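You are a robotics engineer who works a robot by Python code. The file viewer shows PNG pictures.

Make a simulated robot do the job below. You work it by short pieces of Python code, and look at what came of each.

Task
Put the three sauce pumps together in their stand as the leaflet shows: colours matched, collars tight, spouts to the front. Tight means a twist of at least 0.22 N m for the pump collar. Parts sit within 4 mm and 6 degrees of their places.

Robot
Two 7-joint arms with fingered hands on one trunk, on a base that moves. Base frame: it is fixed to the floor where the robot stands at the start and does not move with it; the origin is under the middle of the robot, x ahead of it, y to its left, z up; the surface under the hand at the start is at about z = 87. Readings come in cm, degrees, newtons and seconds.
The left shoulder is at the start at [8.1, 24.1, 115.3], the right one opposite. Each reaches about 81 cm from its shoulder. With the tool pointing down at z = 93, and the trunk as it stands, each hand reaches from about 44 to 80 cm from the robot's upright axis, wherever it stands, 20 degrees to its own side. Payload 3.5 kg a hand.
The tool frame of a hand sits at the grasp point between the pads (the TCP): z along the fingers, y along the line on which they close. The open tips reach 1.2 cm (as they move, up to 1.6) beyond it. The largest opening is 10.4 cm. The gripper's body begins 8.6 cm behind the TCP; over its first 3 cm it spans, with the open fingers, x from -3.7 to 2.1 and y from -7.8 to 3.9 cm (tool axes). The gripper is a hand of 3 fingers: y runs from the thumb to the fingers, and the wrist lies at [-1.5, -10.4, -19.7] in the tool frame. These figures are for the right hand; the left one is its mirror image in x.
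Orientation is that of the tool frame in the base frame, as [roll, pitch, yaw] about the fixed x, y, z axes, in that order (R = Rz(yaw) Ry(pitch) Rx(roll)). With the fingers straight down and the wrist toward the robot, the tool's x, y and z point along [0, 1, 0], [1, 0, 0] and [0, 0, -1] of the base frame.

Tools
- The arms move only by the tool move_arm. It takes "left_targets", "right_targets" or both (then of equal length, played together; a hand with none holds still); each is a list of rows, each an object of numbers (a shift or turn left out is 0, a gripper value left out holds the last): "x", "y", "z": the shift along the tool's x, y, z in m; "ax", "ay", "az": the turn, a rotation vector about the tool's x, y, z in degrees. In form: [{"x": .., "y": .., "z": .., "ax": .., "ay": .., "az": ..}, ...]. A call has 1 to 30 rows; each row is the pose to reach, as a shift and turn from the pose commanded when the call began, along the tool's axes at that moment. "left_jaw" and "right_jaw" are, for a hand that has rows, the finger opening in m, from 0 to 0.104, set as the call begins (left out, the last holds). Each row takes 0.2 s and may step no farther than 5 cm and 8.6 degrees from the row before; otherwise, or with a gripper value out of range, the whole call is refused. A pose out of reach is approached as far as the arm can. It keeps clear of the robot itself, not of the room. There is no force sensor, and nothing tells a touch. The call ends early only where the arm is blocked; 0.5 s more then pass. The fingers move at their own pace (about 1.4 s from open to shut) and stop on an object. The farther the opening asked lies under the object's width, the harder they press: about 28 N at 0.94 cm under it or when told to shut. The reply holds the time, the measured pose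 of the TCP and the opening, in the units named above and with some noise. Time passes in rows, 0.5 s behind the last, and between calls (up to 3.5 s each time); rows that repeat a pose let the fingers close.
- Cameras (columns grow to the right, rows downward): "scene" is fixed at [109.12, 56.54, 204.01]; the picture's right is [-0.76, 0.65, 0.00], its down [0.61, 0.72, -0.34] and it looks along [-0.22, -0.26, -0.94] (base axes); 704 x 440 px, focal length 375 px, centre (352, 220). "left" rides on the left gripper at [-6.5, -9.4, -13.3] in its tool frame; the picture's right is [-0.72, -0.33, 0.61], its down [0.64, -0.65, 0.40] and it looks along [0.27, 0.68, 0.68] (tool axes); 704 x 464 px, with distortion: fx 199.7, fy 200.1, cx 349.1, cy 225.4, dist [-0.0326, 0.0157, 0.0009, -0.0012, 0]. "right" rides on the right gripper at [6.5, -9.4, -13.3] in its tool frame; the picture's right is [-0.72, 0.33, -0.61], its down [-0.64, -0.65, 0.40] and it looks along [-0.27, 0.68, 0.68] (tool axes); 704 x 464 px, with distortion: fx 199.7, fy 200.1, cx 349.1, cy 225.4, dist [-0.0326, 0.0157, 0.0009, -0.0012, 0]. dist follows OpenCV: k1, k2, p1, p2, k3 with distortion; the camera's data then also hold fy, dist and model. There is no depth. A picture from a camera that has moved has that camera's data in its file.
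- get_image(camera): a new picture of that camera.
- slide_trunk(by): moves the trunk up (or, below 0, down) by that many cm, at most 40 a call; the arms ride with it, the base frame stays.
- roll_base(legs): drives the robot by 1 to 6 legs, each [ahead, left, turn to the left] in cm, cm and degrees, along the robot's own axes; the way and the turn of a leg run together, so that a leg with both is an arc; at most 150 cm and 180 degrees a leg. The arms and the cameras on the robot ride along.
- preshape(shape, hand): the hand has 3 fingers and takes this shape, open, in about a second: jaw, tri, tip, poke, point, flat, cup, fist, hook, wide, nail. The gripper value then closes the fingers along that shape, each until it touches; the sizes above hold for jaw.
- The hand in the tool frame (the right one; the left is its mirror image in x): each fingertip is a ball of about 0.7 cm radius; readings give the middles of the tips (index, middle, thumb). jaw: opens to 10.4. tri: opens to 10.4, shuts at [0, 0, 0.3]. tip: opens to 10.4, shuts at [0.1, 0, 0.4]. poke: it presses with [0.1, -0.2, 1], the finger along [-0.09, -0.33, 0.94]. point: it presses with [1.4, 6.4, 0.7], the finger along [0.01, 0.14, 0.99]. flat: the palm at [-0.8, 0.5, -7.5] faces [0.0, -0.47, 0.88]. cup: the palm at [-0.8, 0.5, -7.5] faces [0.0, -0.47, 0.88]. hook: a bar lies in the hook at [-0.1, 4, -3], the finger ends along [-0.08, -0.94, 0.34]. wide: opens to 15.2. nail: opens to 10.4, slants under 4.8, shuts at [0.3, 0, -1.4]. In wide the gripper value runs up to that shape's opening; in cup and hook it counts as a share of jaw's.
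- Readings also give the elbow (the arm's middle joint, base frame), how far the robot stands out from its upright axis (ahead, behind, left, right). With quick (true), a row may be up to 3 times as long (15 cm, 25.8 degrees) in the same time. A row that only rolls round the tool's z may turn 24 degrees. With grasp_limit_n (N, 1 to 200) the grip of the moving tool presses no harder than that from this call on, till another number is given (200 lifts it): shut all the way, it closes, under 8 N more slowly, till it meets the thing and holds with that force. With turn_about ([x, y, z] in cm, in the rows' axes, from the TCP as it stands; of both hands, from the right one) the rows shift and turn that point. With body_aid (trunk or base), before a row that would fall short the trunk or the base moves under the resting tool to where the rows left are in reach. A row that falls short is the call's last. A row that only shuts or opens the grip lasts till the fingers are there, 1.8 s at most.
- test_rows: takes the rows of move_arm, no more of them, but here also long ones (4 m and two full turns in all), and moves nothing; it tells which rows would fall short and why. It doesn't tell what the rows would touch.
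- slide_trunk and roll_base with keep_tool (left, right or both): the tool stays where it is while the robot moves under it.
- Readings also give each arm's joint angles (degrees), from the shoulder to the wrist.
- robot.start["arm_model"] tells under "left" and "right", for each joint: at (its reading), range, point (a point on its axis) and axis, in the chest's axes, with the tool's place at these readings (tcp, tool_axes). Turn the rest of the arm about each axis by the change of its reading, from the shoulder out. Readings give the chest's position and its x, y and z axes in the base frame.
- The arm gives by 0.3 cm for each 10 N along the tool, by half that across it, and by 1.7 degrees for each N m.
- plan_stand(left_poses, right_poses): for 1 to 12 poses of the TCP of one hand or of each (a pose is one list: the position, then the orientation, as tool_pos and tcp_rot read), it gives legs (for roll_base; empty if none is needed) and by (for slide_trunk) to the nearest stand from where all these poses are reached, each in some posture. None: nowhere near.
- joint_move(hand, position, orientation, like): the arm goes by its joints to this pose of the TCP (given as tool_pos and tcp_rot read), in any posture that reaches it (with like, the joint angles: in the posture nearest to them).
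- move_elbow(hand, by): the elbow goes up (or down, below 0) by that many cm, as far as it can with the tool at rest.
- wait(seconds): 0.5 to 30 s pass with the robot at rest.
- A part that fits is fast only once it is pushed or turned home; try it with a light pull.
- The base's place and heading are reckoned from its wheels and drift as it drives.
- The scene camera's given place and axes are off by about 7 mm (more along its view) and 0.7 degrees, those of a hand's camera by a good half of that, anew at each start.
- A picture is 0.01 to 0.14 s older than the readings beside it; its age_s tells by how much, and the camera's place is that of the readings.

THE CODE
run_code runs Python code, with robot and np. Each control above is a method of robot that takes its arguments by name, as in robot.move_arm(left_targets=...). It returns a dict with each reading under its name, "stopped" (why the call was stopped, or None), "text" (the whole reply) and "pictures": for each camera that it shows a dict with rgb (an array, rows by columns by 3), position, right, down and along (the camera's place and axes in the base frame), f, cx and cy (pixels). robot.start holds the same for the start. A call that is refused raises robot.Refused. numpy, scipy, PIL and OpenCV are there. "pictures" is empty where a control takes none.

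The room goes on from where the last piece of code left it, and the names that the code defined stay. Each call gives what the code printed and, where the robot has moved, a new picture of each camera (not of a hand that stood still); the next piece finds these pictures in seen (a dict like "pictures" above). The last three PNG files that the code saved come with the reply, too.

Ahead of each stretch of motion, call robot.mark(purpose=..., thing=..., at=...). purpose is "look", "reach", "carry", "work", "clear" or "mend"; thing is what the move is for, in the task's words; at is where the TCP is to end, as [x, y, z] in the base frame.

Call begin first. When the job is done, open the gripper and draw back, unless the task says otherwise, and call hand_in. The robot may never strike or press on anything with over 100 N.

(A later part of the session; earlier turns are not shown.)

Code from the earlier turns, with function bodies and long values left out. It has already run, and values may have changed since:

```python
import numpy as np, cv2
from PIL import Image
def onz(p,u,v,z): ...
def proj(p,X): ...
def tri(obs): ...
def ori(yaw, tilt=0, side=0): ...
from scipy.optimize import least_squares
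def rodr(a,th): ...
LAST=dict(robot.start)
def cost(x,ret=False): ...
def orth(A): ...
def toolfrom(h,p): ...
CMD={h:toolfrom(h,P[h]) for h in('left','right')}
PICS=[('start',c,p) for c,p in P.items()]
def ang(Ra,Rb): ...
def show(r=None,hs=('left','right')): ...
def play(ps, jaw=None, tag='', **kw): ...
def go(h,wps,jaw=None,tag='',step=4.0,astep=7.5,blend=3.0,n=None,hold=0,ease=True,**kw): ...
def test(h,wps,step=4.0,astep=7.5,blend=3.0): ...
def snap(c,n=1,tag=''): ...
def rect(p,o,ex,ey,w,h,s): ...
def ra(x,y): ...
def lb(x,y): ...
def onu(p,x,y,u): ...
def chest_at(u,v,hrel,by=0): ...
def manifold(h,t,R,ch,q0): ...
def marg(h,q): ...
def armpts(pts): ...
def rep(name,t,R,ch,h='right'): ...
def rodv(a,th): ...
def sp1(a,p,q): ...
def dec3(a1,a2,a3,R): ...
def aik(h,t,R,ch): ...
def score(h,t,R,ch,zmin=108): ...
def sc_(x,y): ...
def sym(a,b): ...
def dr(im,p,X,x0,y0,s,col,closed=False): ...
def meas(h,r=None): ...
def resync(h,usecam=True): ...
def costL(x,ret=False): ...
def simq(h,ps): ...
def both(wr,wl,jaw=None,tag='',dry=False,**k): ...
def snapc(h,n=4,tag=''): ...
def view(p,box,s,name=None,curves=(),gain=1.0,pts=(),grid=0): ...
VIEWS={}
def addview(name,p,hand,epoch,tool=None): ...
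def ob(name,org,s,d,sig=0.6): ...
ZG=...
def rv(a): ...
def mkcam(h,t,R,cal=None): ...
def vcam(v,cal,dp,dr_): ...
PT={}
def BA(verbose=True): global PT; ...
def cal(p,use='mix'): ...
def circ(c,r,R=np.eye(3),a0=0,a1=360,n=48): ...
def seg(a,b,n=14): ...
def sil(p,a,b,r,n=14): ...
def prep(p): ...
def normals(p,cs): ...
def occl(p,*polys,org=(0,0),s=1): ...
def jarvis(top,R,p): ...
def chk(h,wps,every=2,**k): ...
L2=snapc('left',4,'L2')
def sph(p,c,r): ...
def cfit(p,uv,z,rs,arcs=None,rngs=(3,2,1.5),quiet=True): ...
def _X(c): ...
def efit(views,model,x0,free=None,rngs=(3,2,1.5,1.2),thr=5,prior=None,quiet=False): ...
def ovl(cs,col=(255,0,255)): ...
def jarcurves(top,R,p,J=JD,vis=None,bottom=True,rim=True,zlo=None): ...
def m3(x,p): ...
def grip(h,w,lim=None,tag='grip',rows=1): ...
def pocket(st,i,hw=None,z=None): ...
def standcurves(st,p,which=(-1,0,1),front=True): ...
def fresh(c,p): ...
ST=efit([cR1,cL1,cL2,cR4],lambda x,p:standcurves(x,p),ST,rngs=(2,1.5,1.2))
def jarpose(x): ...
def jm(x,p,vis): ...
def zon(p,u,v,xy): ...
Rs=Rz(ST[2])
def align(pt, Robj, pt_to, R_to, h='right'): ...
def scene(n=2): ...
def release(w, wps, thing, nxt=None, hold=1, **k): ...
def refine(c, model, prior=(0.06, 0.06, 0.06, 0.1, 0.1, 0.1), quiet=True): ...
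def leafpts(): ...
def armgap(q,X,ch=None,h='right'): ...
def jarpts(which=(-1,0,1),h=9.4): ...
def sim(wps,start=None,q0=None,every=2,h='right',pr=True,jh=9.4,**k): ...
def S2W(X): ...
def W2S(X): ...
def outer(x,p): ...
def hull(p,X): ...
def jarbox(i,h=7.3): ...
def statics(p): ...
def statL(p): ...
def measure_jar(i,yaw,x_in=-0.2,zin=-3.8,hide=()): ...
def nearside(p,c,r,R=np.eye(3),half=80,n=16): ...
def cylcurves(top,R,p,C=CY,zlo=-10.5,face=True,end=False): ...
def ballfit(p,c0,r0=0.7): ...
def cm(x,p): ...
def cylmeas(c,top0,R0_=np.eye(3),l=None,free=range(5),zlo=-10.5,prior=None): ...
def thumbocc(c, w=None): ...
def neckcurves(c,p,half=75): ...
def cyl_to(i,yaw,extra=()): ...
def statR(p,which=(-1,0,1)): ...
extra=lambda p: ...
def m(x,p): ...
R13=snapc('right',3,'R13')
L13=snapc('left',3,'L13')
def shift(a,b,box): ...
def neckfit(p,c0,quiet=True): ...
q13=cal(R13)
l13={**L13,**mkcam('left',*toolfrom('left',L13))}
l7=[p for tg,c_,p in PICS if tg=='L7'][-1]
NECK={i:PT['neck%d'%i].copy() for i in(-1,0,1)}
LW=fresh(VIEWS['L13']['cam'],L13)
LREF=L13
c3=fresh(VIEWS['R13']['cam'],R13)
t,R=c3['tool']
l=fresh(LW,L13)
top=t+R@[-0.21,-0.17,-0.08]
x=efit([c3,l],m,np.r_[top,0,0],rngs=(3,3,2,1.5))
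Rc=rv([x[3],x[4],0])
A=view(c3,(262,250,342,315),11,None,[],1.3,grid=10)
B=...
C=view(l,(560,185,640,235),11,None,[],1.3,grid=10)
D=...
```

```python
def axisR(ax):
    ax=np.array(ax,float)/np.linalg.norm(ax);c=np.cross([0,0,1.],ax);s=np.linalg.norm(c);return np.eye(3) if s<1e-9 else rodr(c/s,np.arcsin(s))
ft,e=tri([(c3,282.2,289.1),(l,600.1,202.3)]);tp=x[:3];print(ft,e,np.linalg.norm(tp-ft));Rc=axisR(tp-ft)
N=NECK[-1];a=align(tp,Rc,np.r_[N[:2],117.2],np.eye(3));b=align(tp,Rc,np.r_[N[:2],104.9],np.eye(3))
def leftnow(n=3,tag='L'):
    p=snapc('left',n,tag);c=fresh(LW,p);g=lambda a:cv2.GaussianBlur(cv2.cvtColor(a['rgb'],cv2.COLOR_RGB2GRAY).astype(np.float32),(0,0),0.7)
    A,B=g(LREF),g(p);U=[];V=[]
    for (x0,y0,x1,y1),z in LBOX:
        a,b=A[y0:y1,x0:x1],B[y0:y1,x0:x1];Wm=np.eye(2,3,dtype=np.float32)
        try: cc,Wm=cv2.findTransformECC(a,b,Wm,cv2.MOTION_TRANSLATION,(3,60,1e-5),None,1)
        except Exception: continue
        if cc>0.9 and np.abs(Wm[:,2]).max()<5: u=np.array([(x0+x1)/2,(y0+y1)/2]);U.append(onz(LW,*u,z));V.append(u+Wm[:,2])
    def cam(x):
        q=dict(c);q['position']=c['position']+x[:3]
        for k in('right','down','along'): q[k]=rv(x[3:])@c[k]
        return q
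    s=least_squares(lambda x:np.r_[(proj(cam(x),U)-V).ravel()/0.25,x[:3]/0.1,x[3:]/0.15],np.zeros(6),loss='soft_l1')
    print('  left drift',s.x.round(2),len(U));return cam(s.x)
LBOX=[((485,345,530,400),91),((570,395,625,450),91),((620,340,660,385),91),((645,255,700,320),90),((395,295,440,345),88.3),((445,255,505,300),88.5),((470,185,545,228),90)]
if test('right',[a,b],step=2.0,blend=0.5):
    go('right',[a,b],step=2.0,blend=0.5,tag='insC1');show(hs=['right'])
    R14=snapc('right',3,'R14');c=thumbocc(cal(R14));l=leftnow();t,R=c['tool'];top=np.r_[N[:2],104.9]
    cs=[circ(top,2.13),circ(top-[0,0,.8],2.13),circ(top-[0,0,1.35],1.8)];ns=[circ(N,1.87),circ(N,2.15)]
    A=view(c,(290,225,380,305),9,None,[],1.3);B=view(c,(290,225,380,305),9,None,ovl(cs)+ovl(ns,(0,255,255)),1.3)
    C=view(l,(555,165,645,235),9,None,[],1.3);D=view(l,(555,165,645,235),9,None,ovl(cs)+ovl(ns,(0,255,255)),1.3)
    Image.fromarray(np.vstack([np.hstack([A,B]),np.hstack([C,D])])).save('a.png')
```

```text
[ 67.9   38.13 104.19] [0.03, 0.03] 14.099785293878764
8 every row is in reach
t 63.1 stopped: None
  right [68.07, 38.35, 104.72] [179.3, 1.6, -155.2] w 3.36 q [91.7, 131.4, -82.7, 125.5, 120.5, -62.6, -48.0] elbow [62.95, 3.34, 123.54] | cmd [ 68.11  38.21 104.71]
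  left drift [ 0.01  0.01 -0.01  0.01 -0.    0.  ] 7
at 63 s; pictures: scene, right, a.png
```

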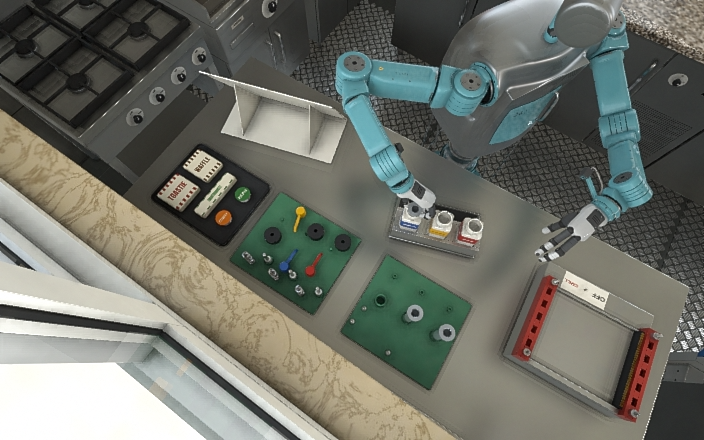

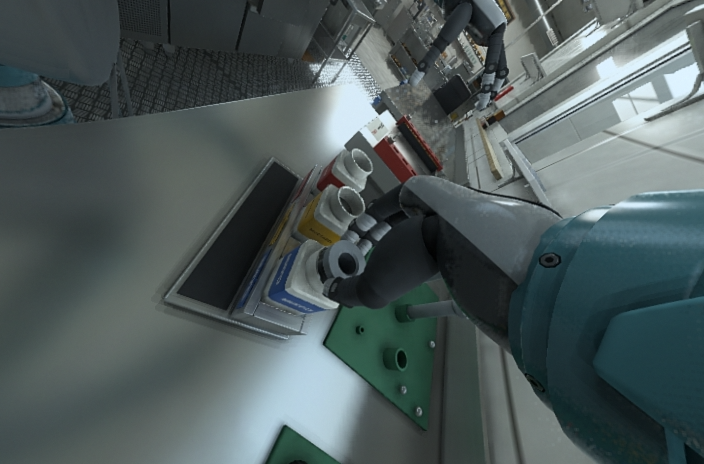

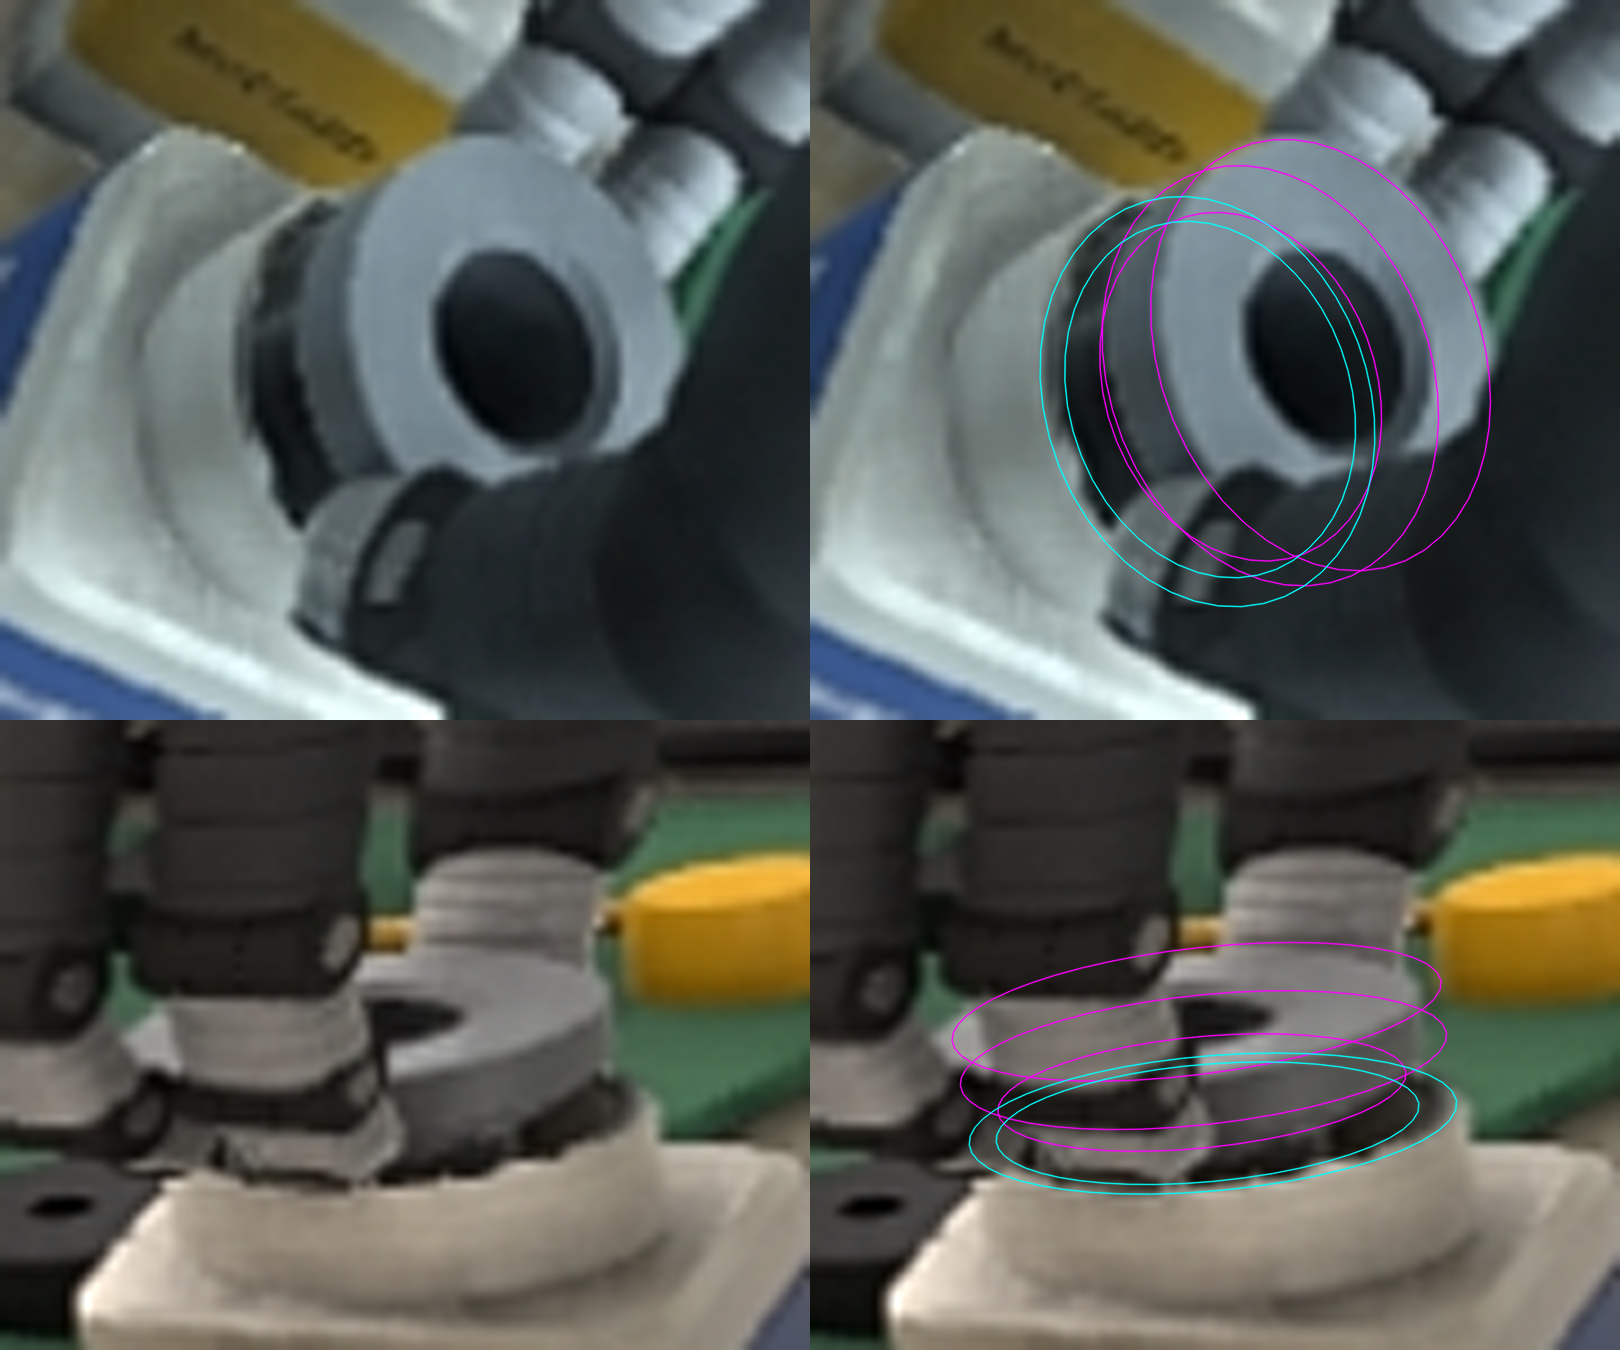

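```python
def fingocc(l,t,R,w=None):
    ft=np.array(LAST['right_fingertips'])
    for k in(0,1):
        a=ft[k];X=[t+R@(a+[dx,dy,dz]) for dx in(-.75,.75) for dy,dz in((-.7,0.7),(0.9,0.8),(2.2,-1.0),(2.8,-3.2),(2.5,-9),(0,-9),(0,-2),(-.7,-.5))];occl(l,hull(l,X))
    return l
def neckwall(N,p): return sil(p,N-[0,0,.2],N-[0,0,1.6],2.18,8)
def seatmeas(i,c,l,top0):
    t,R=c['tool'];fingocc(l,t,R);N=NECK[i]
    def m(x,p):
        tp=x[:3];n=np.r_[x[3:5],N[2]]
        cs=[circ(tp,2.13,n=40),(circ(tp-[0,0,.15],1.0,n=24),-1)]+sil(p,tp-[0,0,.1],tp-[0,0,.7],2.13,4)
        return cs+neckwall(n,p)+[nearside(p,n-[0,0,1.85],2.18,half=70)][:0]+jarcurves(n,Rs,p,bottom=False,zlo=-9,rim=False,vis=jarvis(N,Rs,p))
    if i<1: occl(l,hull(l,jarbox(i+1)))
    x=efit([c,l],m,np.r_[top0,N[:2]],rngs=(3,2,1.5,1.2));print('flange-neck',x[:2]-x[3:5],'z',x[2],'neck-map',x[3:5]-N[:2])
    u=proj(l,N)[0]
    A=view(c,(265,215,385,325),8,None,ovl(m(x,c)),1.3);B=view(l,(u[0]-50,u[1]-50,u[0]+60,u[1]+60),8,None,ovl(m(x,l)),1.3)
    Image.fromarray(np.hstack([A,B[:880]])).save('a.png');return x
x=seatmeas(-1,c,l,top+[0.08,0.2,-0.15])
```

```text
fit [68.38, 38.34, 104.82, 68.26, 38.2] n 238 mad 0.22 sd [0.01, 0.02, 0.02, 0.01, 0.01]
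flange-neck [0.12 0.15] z 104.8203498551447 neck-map [-0.09  0.03]
at 63 s; pictures: a.png
```

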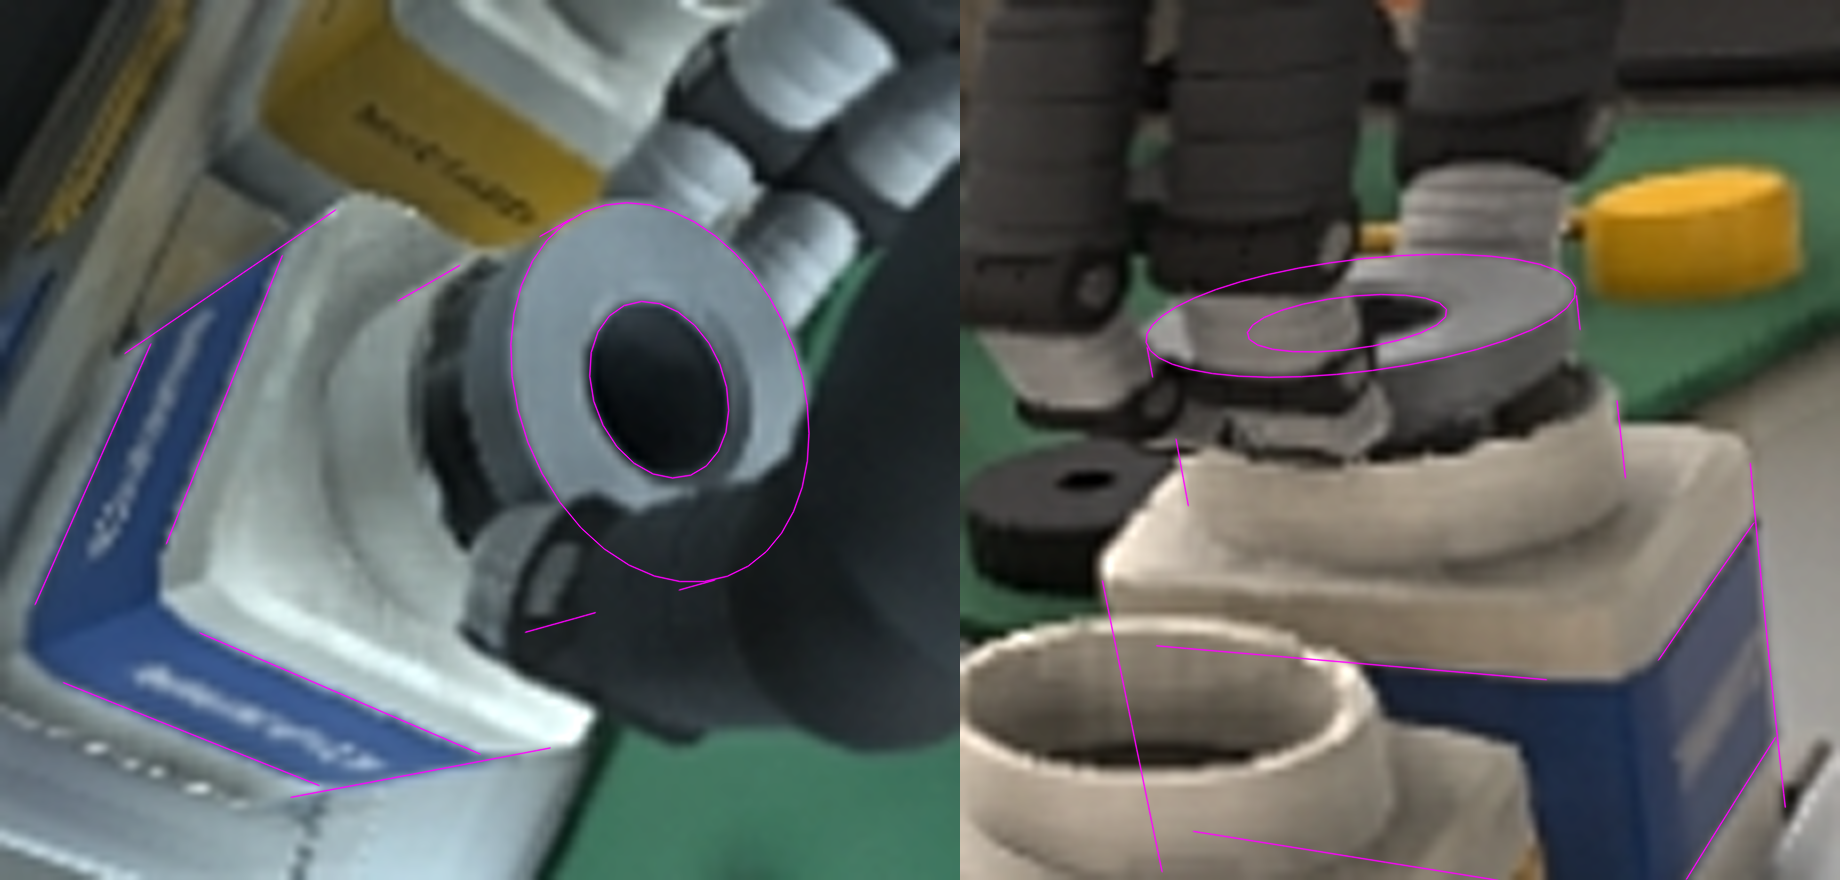

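```python
def seat(d,dz,tag):
    t,R=CMD['right'];return play({'right':[(t+[d[0],d[1],-dz*.3],R),(t+[d[0],d[1],-dz*.7],R),(t+[d[0],d[1],-dz],R)]},tag=tag)
seat(x[3:5]-x[:2],x[2]-103.85,'seatC1');show(hs=['right'])
def seatview(i,name='a.png'):
    c=cal(snapc('right',2));l=leftnow(2);N=NECK[i];top=N+[0,0,.8];cs=[circ(top,2.13),circ(N,2.15)];u=proj(l,N)[0]
    A=view(c,(265,215,385,325),6,None,ovl(cs),1.3);B=view(l,(u[0]-50,u[1]-50,u[0]+60,u[1]+60),6,None,ovl(cs),1.3)
    Image.fromarray(np.hstack([A,B[:660]])).save(name)
seatview(-1)
```

```text
t 64.2 stopped: None
  right [67.94, 38.15, 103.98] [179.2, 1.7, -155.1] w 3.37 q [91.8, 131.9, -84.6, 126.1, 119.9, -61.2, -48.7] elbow [62.53, 2.92, 123.65] | cmd [ 67.99  38.06 103.74]
  left drift [-0.    0.    0.01  0.    0.01  0.01] 7
at 64 s; pictures: scene, right, a.png
```

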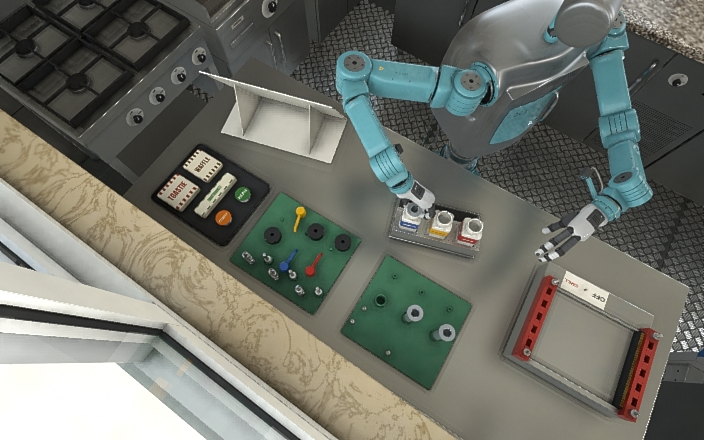

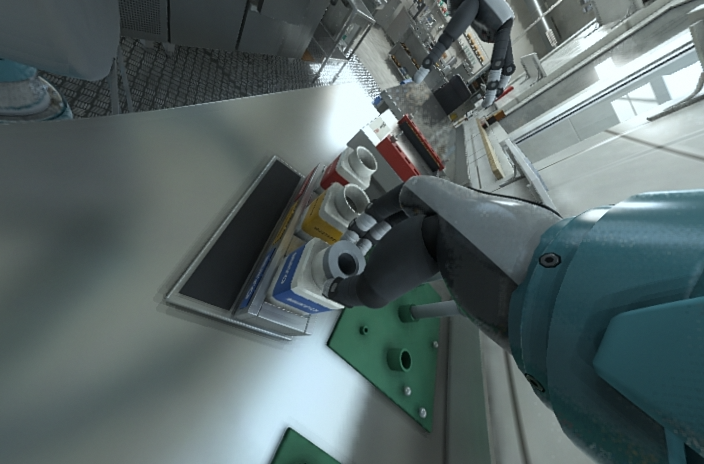

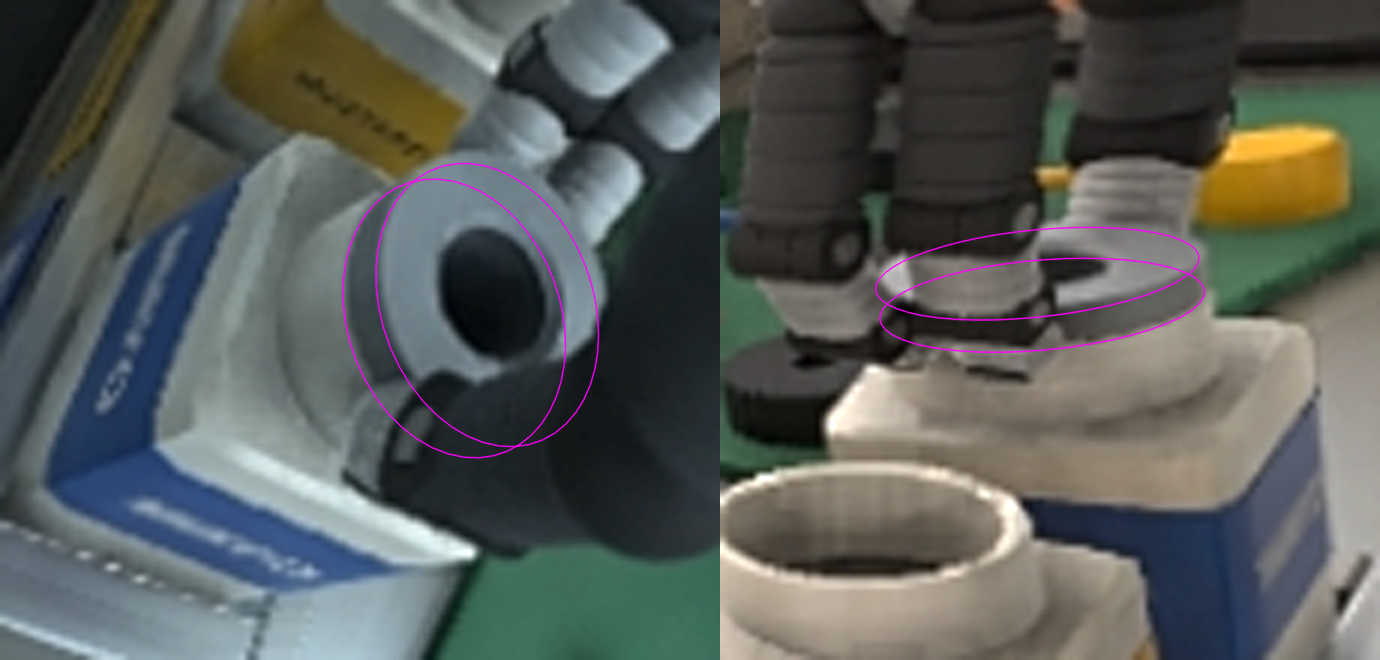

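```python
def cyl_pick(k,yaw,thing_done):
    Rg=ori(yaw);g=np.r_[PT[k][:2],102.15]+Rg@[0.2,0,0];t,R=CMD['right']
    w=[(t+[0,0,4.2],R),(g+[0,0,5.2],Rg),(g,Rg)]
    sim(w,blend=2.0,pr=False)
    if not test('right',w,blend=2.0): return False
    release(6.0,w,thing_done,'pump cylinder',blend=2.0,tag='to'+k);show(hs=['right'])
    c=thumbocc(cal(snapc('right',3,'at'+k)));t,R=c['tool'];x,m=cylmeas(c,PT[k],free=[0,1],zlo=-3);d=R.T@(x[:3]-t);print('in tool',d)
    view(c,(240,190,420,370),4,'b.png',ovl(m(x,c)),1.4)
    return np.abs(d-[-0.2,0,-0.1]).max()<0.35
def hovermeas(i):
    p=snapc('right',3,'hov');c=cal(p);t,R=c['tool'];thumbocc(c)
    occl(c,hull(c,np.vstack([circ(t+R@[-.2,-.2,0],2.5),circ(t+R@[0,-.2,14],1.7)])),hull(c,t+np.array([[a,b,z] for a in(-2,1.6) for b in(1.5,5) for z in(1,-9)])@R.T))
    c2=refine(c,lambda p:statR(p),prior=(.1,.1,.1,.12,.12,.12));c=thumbocc({**fresh(c2,p),'tool':(t,R)});l=fingocc(leftnow(),t,R)
    def m(x,p):
        tp=x[:3];Rr=rv([x[3],x[4],0]);ft=tp-14.1*Rr[:,2]
        if p is l: return sil(p,tp-2.2*Rr[:,2],ft+.3*Rr[:,2],1.3,30)+[circ(tp,2.13,Rr,n=30)]
        return [circ(tp,2.13,Rr,n=36),(circ(tp-[0,0,.15],1.0,Rr,n=24),-1),(nearside(p,ft,1.3,Rr,half=80,n=24),1)]
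    tp=t+R@[-0.21,-0.17,-0.08];x=efit([c,l],m,np.r_[tp,0,0],rngs=(5,4,3,2,1.5),prior=[.15,.15,.15,2,2]);Rc=rv([x[3],x[4],0]);ft=x[:3]-14.1*Rc[:,2]
    print('top',x[:3],'pred',tp,'foot-neck',ft-NECK[i]);u=proj(l,NECK[i])[0]
    A=view(c,(250,200,390,330),6,None,ovl(m(x,c))+ovl([circ(NECK[i],1.87)],(0,255,255)),1.4)
    B=view(l,(u[0]-90,u[1]-230,u[0]+60,u[1]+30),3,None,ovl(m(x,l))+ovl([circ(NECK[i],1.87)],(0,255,255)),1.2)
    B=np.vstack([B,np.zeros((max(0,780-len(B)),B.shape[1],3),np.uint8)])[:780]
    Image.fromarray(np.hstack([A,B])).save('a.png');return x[:3],Rc
if cyl_pick('cyl2',78,'pump cylinder'):
    grip('right',0,10);print(LAST['right_grip_width'])
    w=cyl_to(0,118);sim(w+[(w[-1][0]-[0,0,14.4],w[-1][1])],blend=2.5,pr=False)
    if test('right',w,blend=2.5):
        robot.mark(purpose='carry',thing='pump cylinder',at=[float(NECK[0][0]),float(NECK[0][1]),103.8])
        go('right',w,blend=2.5,tag='carryC2',hold=1);show(hs=['right']);tp,Rc=hovermeas(0)
```

```text
rows 11 max err 0.01 min leaf 5.5 min jars 13.8 min margin 15.0 q end [ 76.  84. -66.  70.  96. -57. -16.]
11 every row is in reach
t 68.1 stopped: None
  right [87.44, 59.7, 102.04] [-179.9, -0.1, 168.0] w 6.03 q [73.6, 84.0, -63.2, 70.2, 96.0, -57.0, -15.7] elbow [72.26, 25.11, 120.87] | cmd [ 87.51  59.83 102.15]
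fit [87.62, 59.72, 102.24, 0.0, 0.0] n 50 mad 0.17 sd [0.01, 0.01]
in tool [-0.23  0.07 -0.19]
3.7
rows 16 max err 0.0 min leaf 5.6 min jars 14.0 min margin 13.0 q end [ 89. 117. -81. 131. 112. -56. -30.]
12 every row is in reach
t 72.7 stopped: None
  right [62.84, 45.57, 118.28] [-179.9, 0.2, -152.0] w 3.61 q [100.9, 106.2, -58.2, 121.4, 120.4, -85.4, -15.8] elbow [69.92, 13.57, 122.92] | cmd [ 62.84  45.54 118.1 ]
  view shift [-0.07 -0.    0.03  0.01 -0.11 -0.07]
  left drift [ 0.01 -0.   -0.01 -0.01 -0.01  0.01] 6
fit [63.03, 45.61, 118.42, 0.83, -0.22] n 135 mad 0.13 sd [0.01, 0.02, 0.02, 0.11, 0.11]
top [ 63.03  45.61 118.42] pred [ 63.02  45.51 118.29] foot-neck [-0.02  0.32  1.29]
at 73 s; pictures: scene, right, b.png, a.png
```

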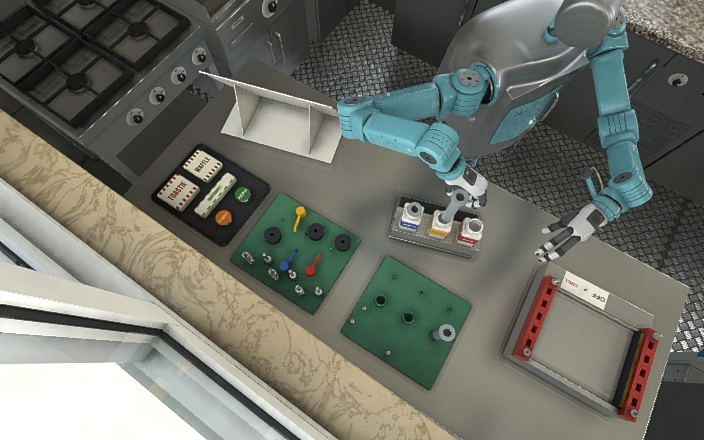

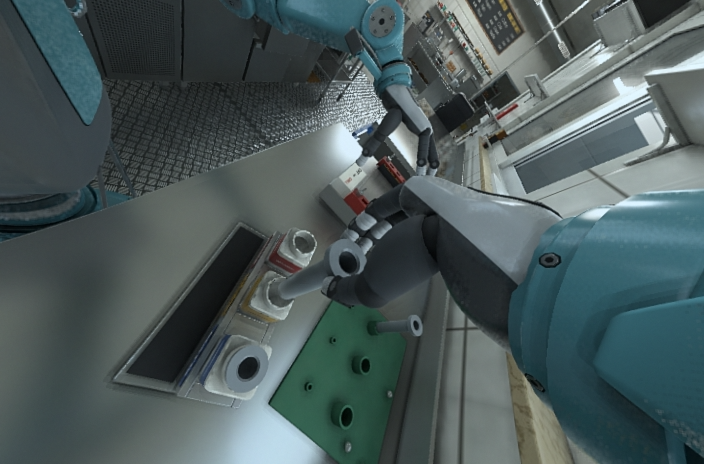

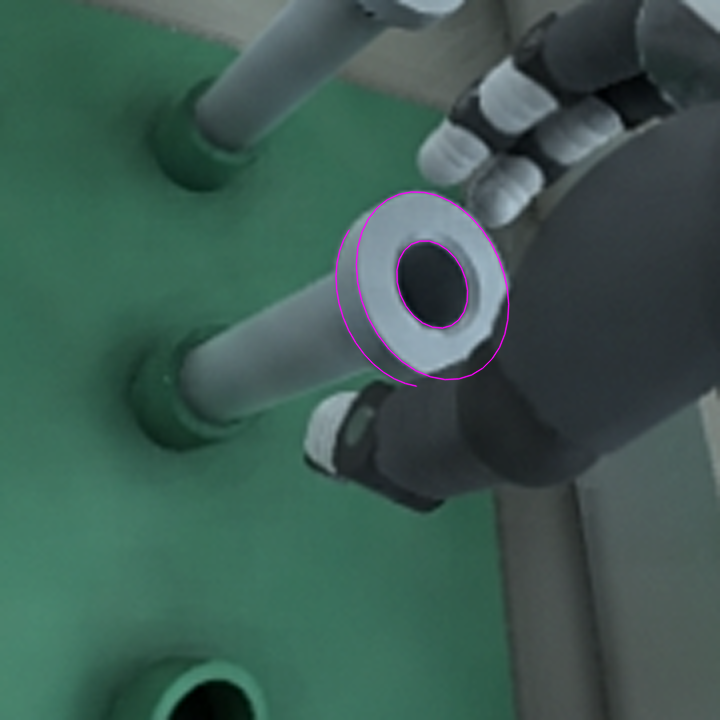

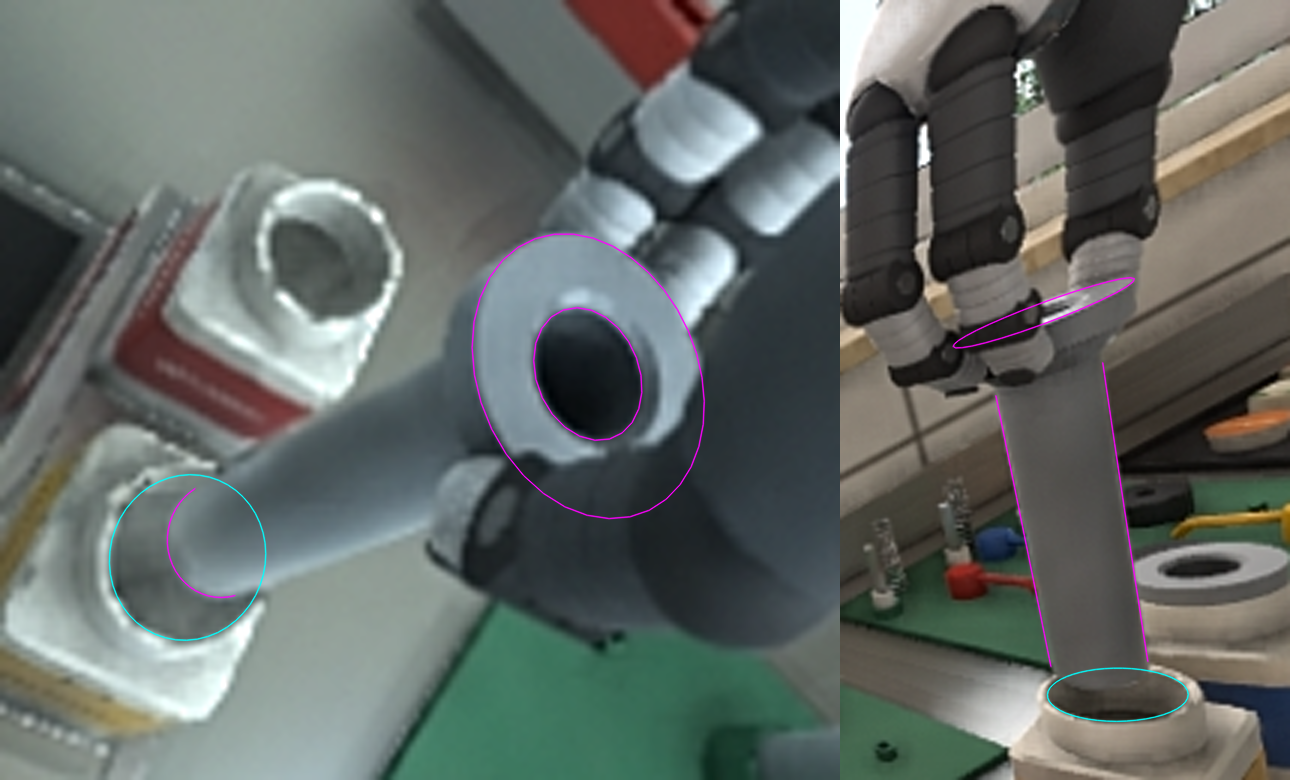

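```python
def cyl_insert(i,tp,Rc):
    N=NECK[i];a=align(tp,Rc,np.r_[N[:2],117.2],np.eye(3));b=align(tp,Rc,np.r_[N[:2],105.0],np.eye(3))
    if not test('right',[a,b],step=2.5,blend=0.5): return
    go('right',[a,b],step=2.5,blend=0.5,tag='insC');show(hs=['right'])
    c=thumbocc(cal(snapc('right',3)));l=leftnow();x=seatmeas(i,c,l,np.r_[N[:2],105.0])
    if np.linalg.norm(x[3:5]-x[:2])<0.35 and abs(x[2]-105)<0.4:
        seat(x[3:5]-x[:2],x[2]-103.85,'seatC');seatview(i,'b.png');return x
x=cyl_insert(0,tp,Rc)
```

```text
7 every row is in reach
t 74.5 stopped: None
  right [62.84, 45.61, 104.88] [-179.5, -0.6, -152.0] w 3.49 q [94.0, 116.2, -82.0, 129.8, 111.8, -61.0, -28.6] elbow [67.89, 9.08, 122.64] | cmd [ 62.92  45.42 104.68]
  left drift [ 0.01  0.   -0.01  0.02 -0.02 -0.01] 6
fit [63.14, 45.66, 105.01, 63.01, 45.55] n 246 mad 0.2 sd [0.01, 0.02, 0.02, 0.01, 0.01]
flange-neck [0.12 0.11] z 105.01221963719405 neck-map [-0.1   0.06]
  left drift [-0.03  0.    0.02 -0.01 -0.    0.02] 6
at 75 s; pictures: scene, right, a.png, b.png
```

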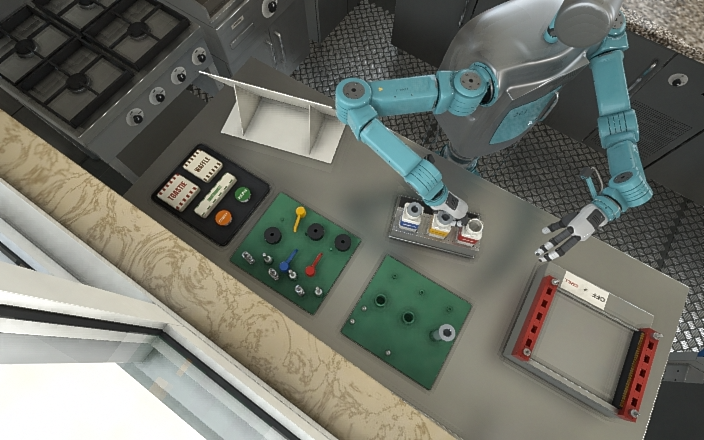

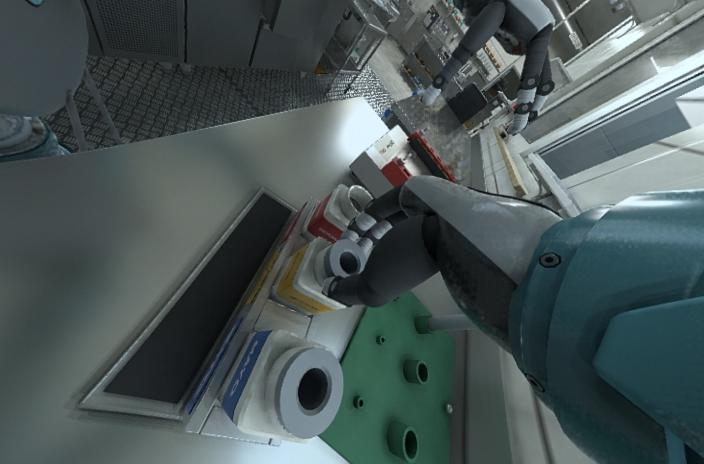

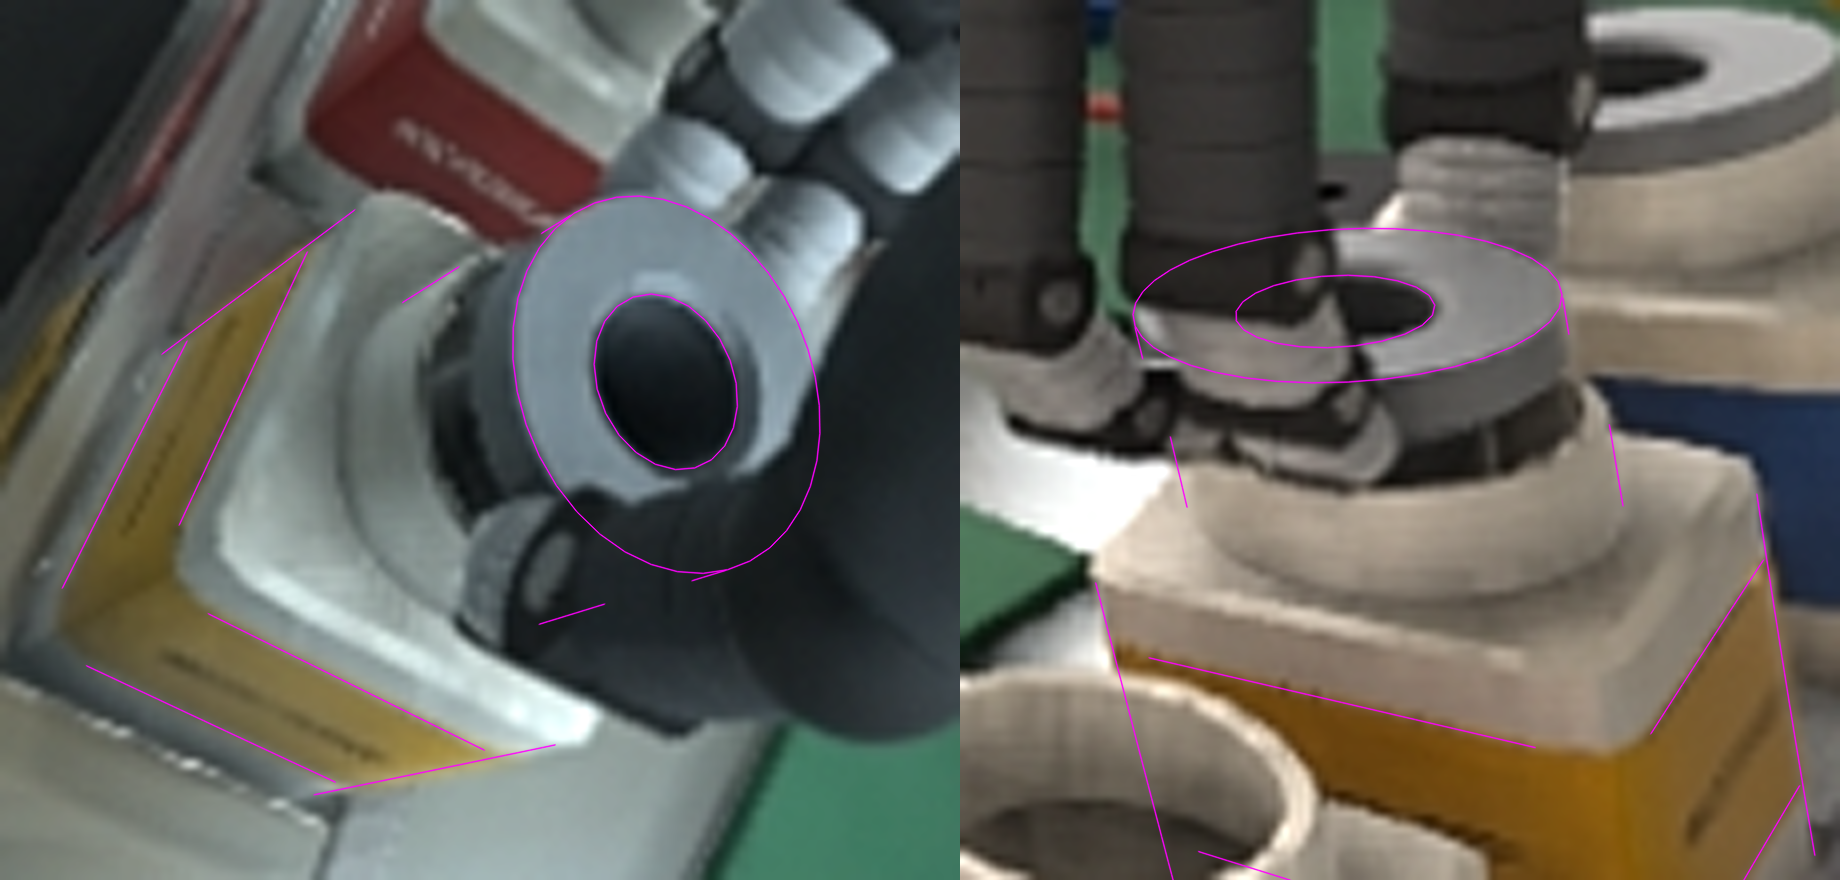

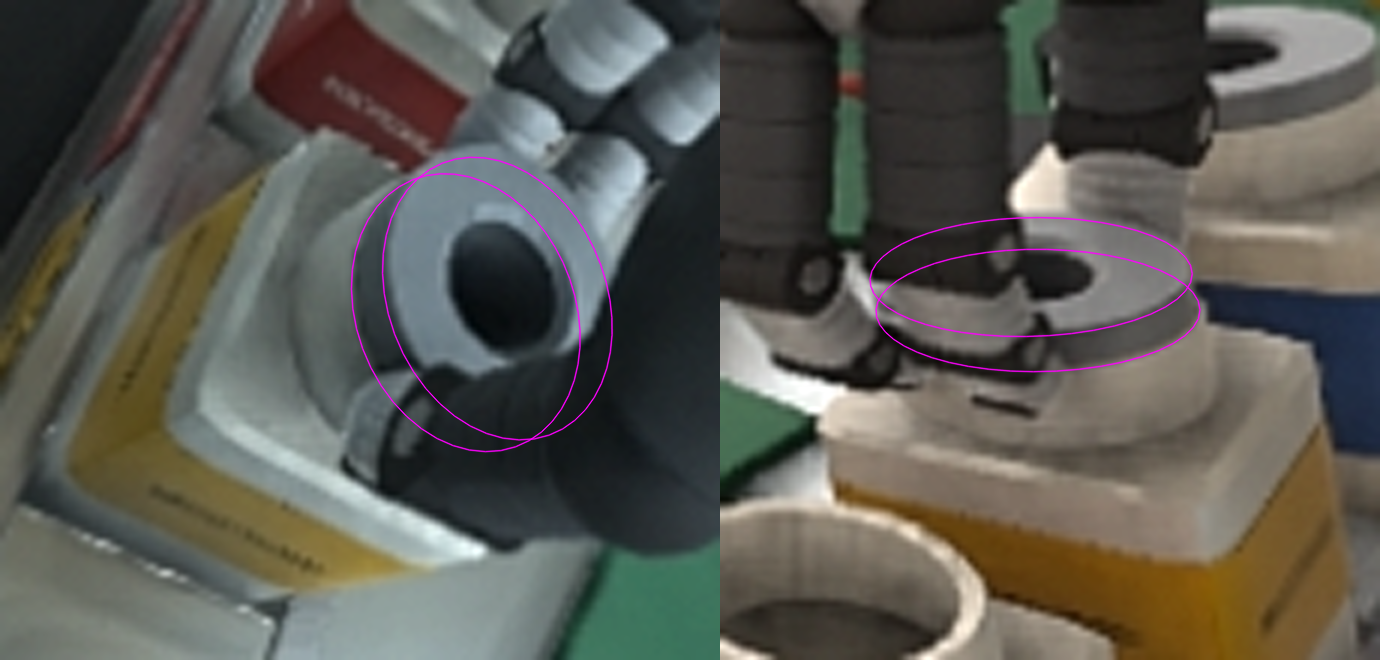

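```python
if cyl_pick('cyl3',68,'pump cylinder'):
    grip('right',0,10);print(LAST['right_grip_width'])
    w=cyl_to(1,120);sim(w+[(w[-1][0]-[0,0,14.4],w[-1][1])],blend=2.5,pr=False)
    if test('right',w,blend=2.5):
        robot.mark(purpose='carry',thing='pump cylinder',at=[float(NECK[1][0]),float(NECK[1][1]),103.8])
        go('right',w,blend=2.5,tag='carryC3',hold=1);show(hs=['right']);tp,Rc=hovermeas(1)
```

```text
rows 12 max err 0.01 min leaf 5.1 min jars 11.8 min margin 14.0 q end [ 87.  70. -75.  64.  81. -57.   6.]
12 every row is in reach
t 79.6 stopped: None
  right [84.3, 68.82, 102.19] [-179.9, -0.4, 157.9] w 5.93 q [88.0, 70.1, -76.9, 65.1, 81.2, -56.5, 7.2] elbow [71.32, 32.45, 120.65] | cmd [ 84.49  68.85 102.15]
fit [84.64, 68.75, 102.27, 0.0, 0.0] n 50 mad 0.15 sd [0.01, 0.02]
in tool [-0.36  0.09 -0.09]
3.31
rows 17 max err 0.0 min leaf 12.1 min jars 12.6 min margin 13.0 q end [ 92.  99. -83. 131.  99. -55. -11.]
13 every row is in reach
t 84.1 stopped: None
  right [57.52, 52.78, 117.95] [-180.0, -0.1, -150.3] w 3.33 q [100.8, 89.9, -59.6, 121.6, 112.1, -82.1, -3.2] elbow [72.38, 21.69, 123.46] | cmd [ 57.66  52.79 118.1 ]
  view shift [-0.19  0.01 -0.19  0.01  0.    0.01]
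  left drift [-0.01  0.04 -0.02 -0.02  0.02  0.02] 6
fit [58.11, 52.84, 118.3, -0.21, 2.0] n 127 mad 0.18 sd [0.02, 0.02, 0.02, 0.12, 0.15]
top [ 58.11  52.84 118.3 ] pred [ 57.77  52.74 118.03] foot-neck [-0.3   0.04  1.17]
at 84 s; pictures: scene, right, b.png, a.png
```

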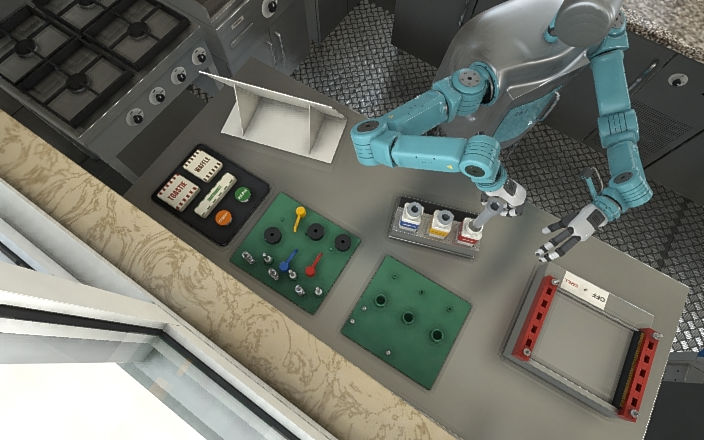

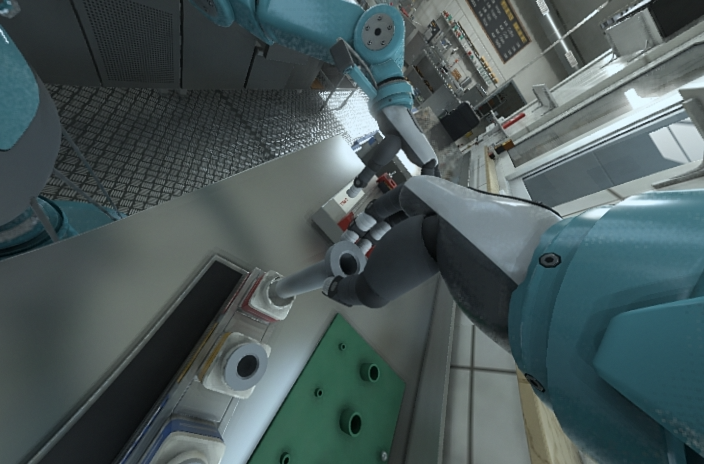

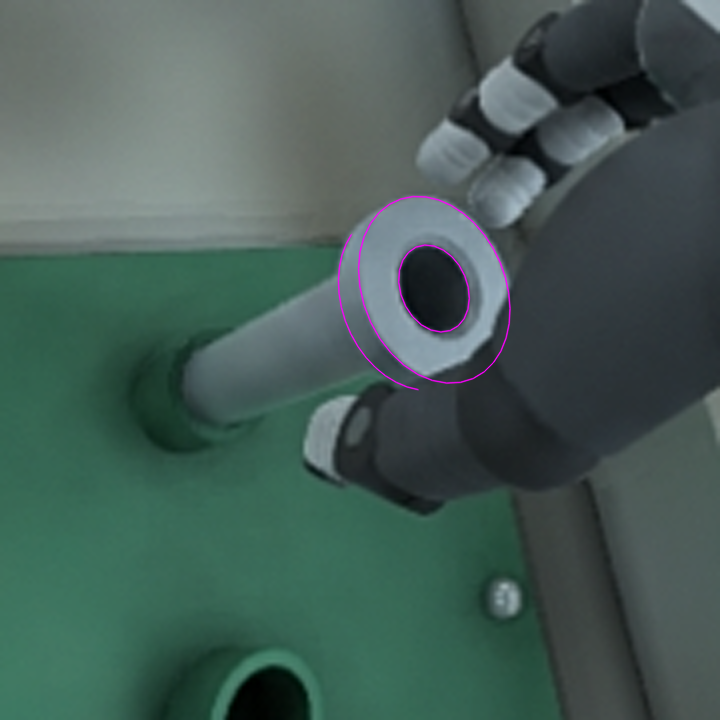

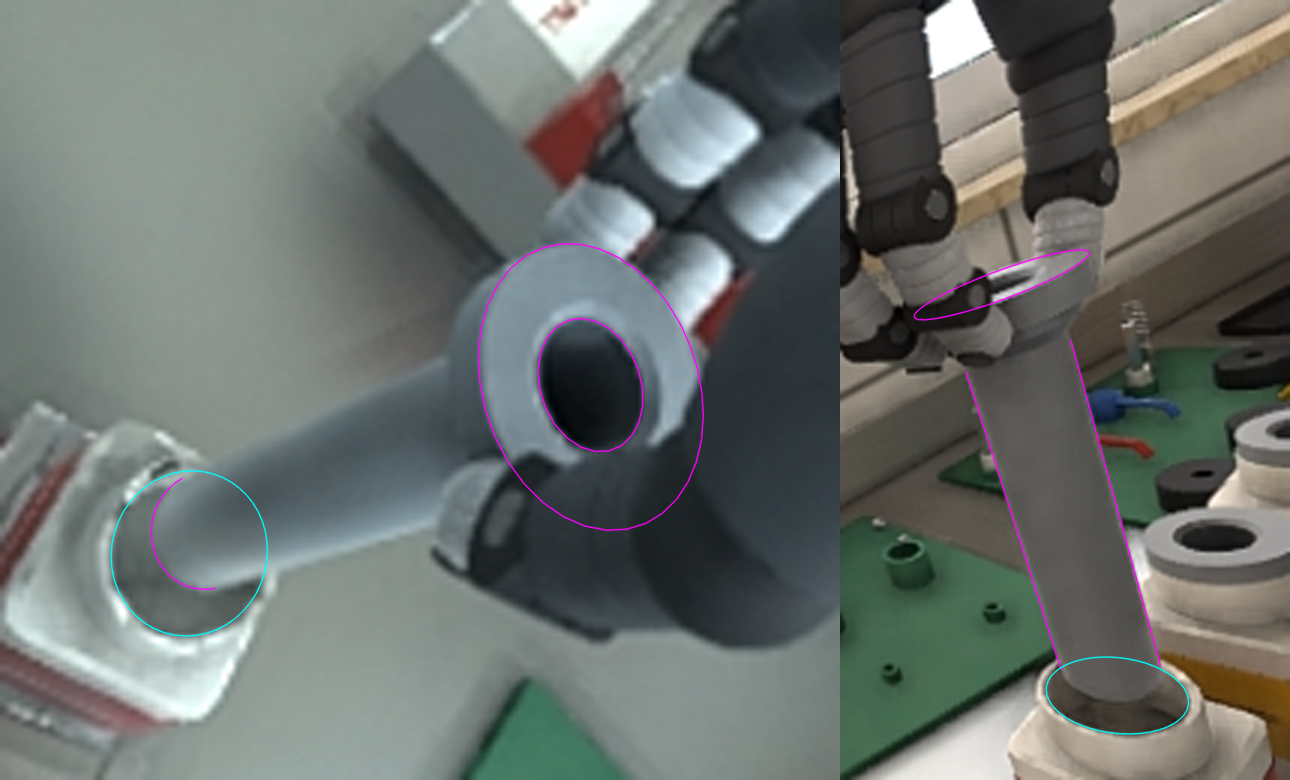

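```python
def cal(p,wc=0.65):
    h=p['hand'];t2,R2=toolfrom(h,p);tm,Rm=(t2+p['read'][0])/2,orth(R2+p['read'][1])
    if h=='left': tm,Rm,wc=t2,R2,0
    t=wc*p['cmd'][0]+(1-wc)*tm;R=orth(wc*p['cmd'][1]+(1-wc)*Rm)
    return {**p,**mkcam(h,t,R),'tool':(t,R)}
x=cyl_insert(1,tp,Rc)
```

```text
7 every row is in reach
t 85.9 stopped: None
  right [57.32, 52.64, 104.98] [-179.1, 1.5, -149.9] w 3.33 q [85.5, 99.2, -73.4, 132.3, 98.8, -56.9, -8.8] elbow [71.51, 17.57, 123.15] | cmd [ 57.48  52.69 104.78]
  left drift [ 0.01  0.01 -0.01 -0.01  0.03  0.02] 5
fit [57.82, 52.73, 105.04, 57.89, 52.78] n 276 mad 0.22 sd [0.01, 0.01, 0.02, 0.01, 0.01]
flange-neck [-0.06 -0.05] z 105.03741952634736 neck-map [-0.04  0.03]
  left drift [-0.01 -0.    0.01 -0.02  0.03  0.02] 5
at 87 s; pictures: scene, right, a.png, b.png
```

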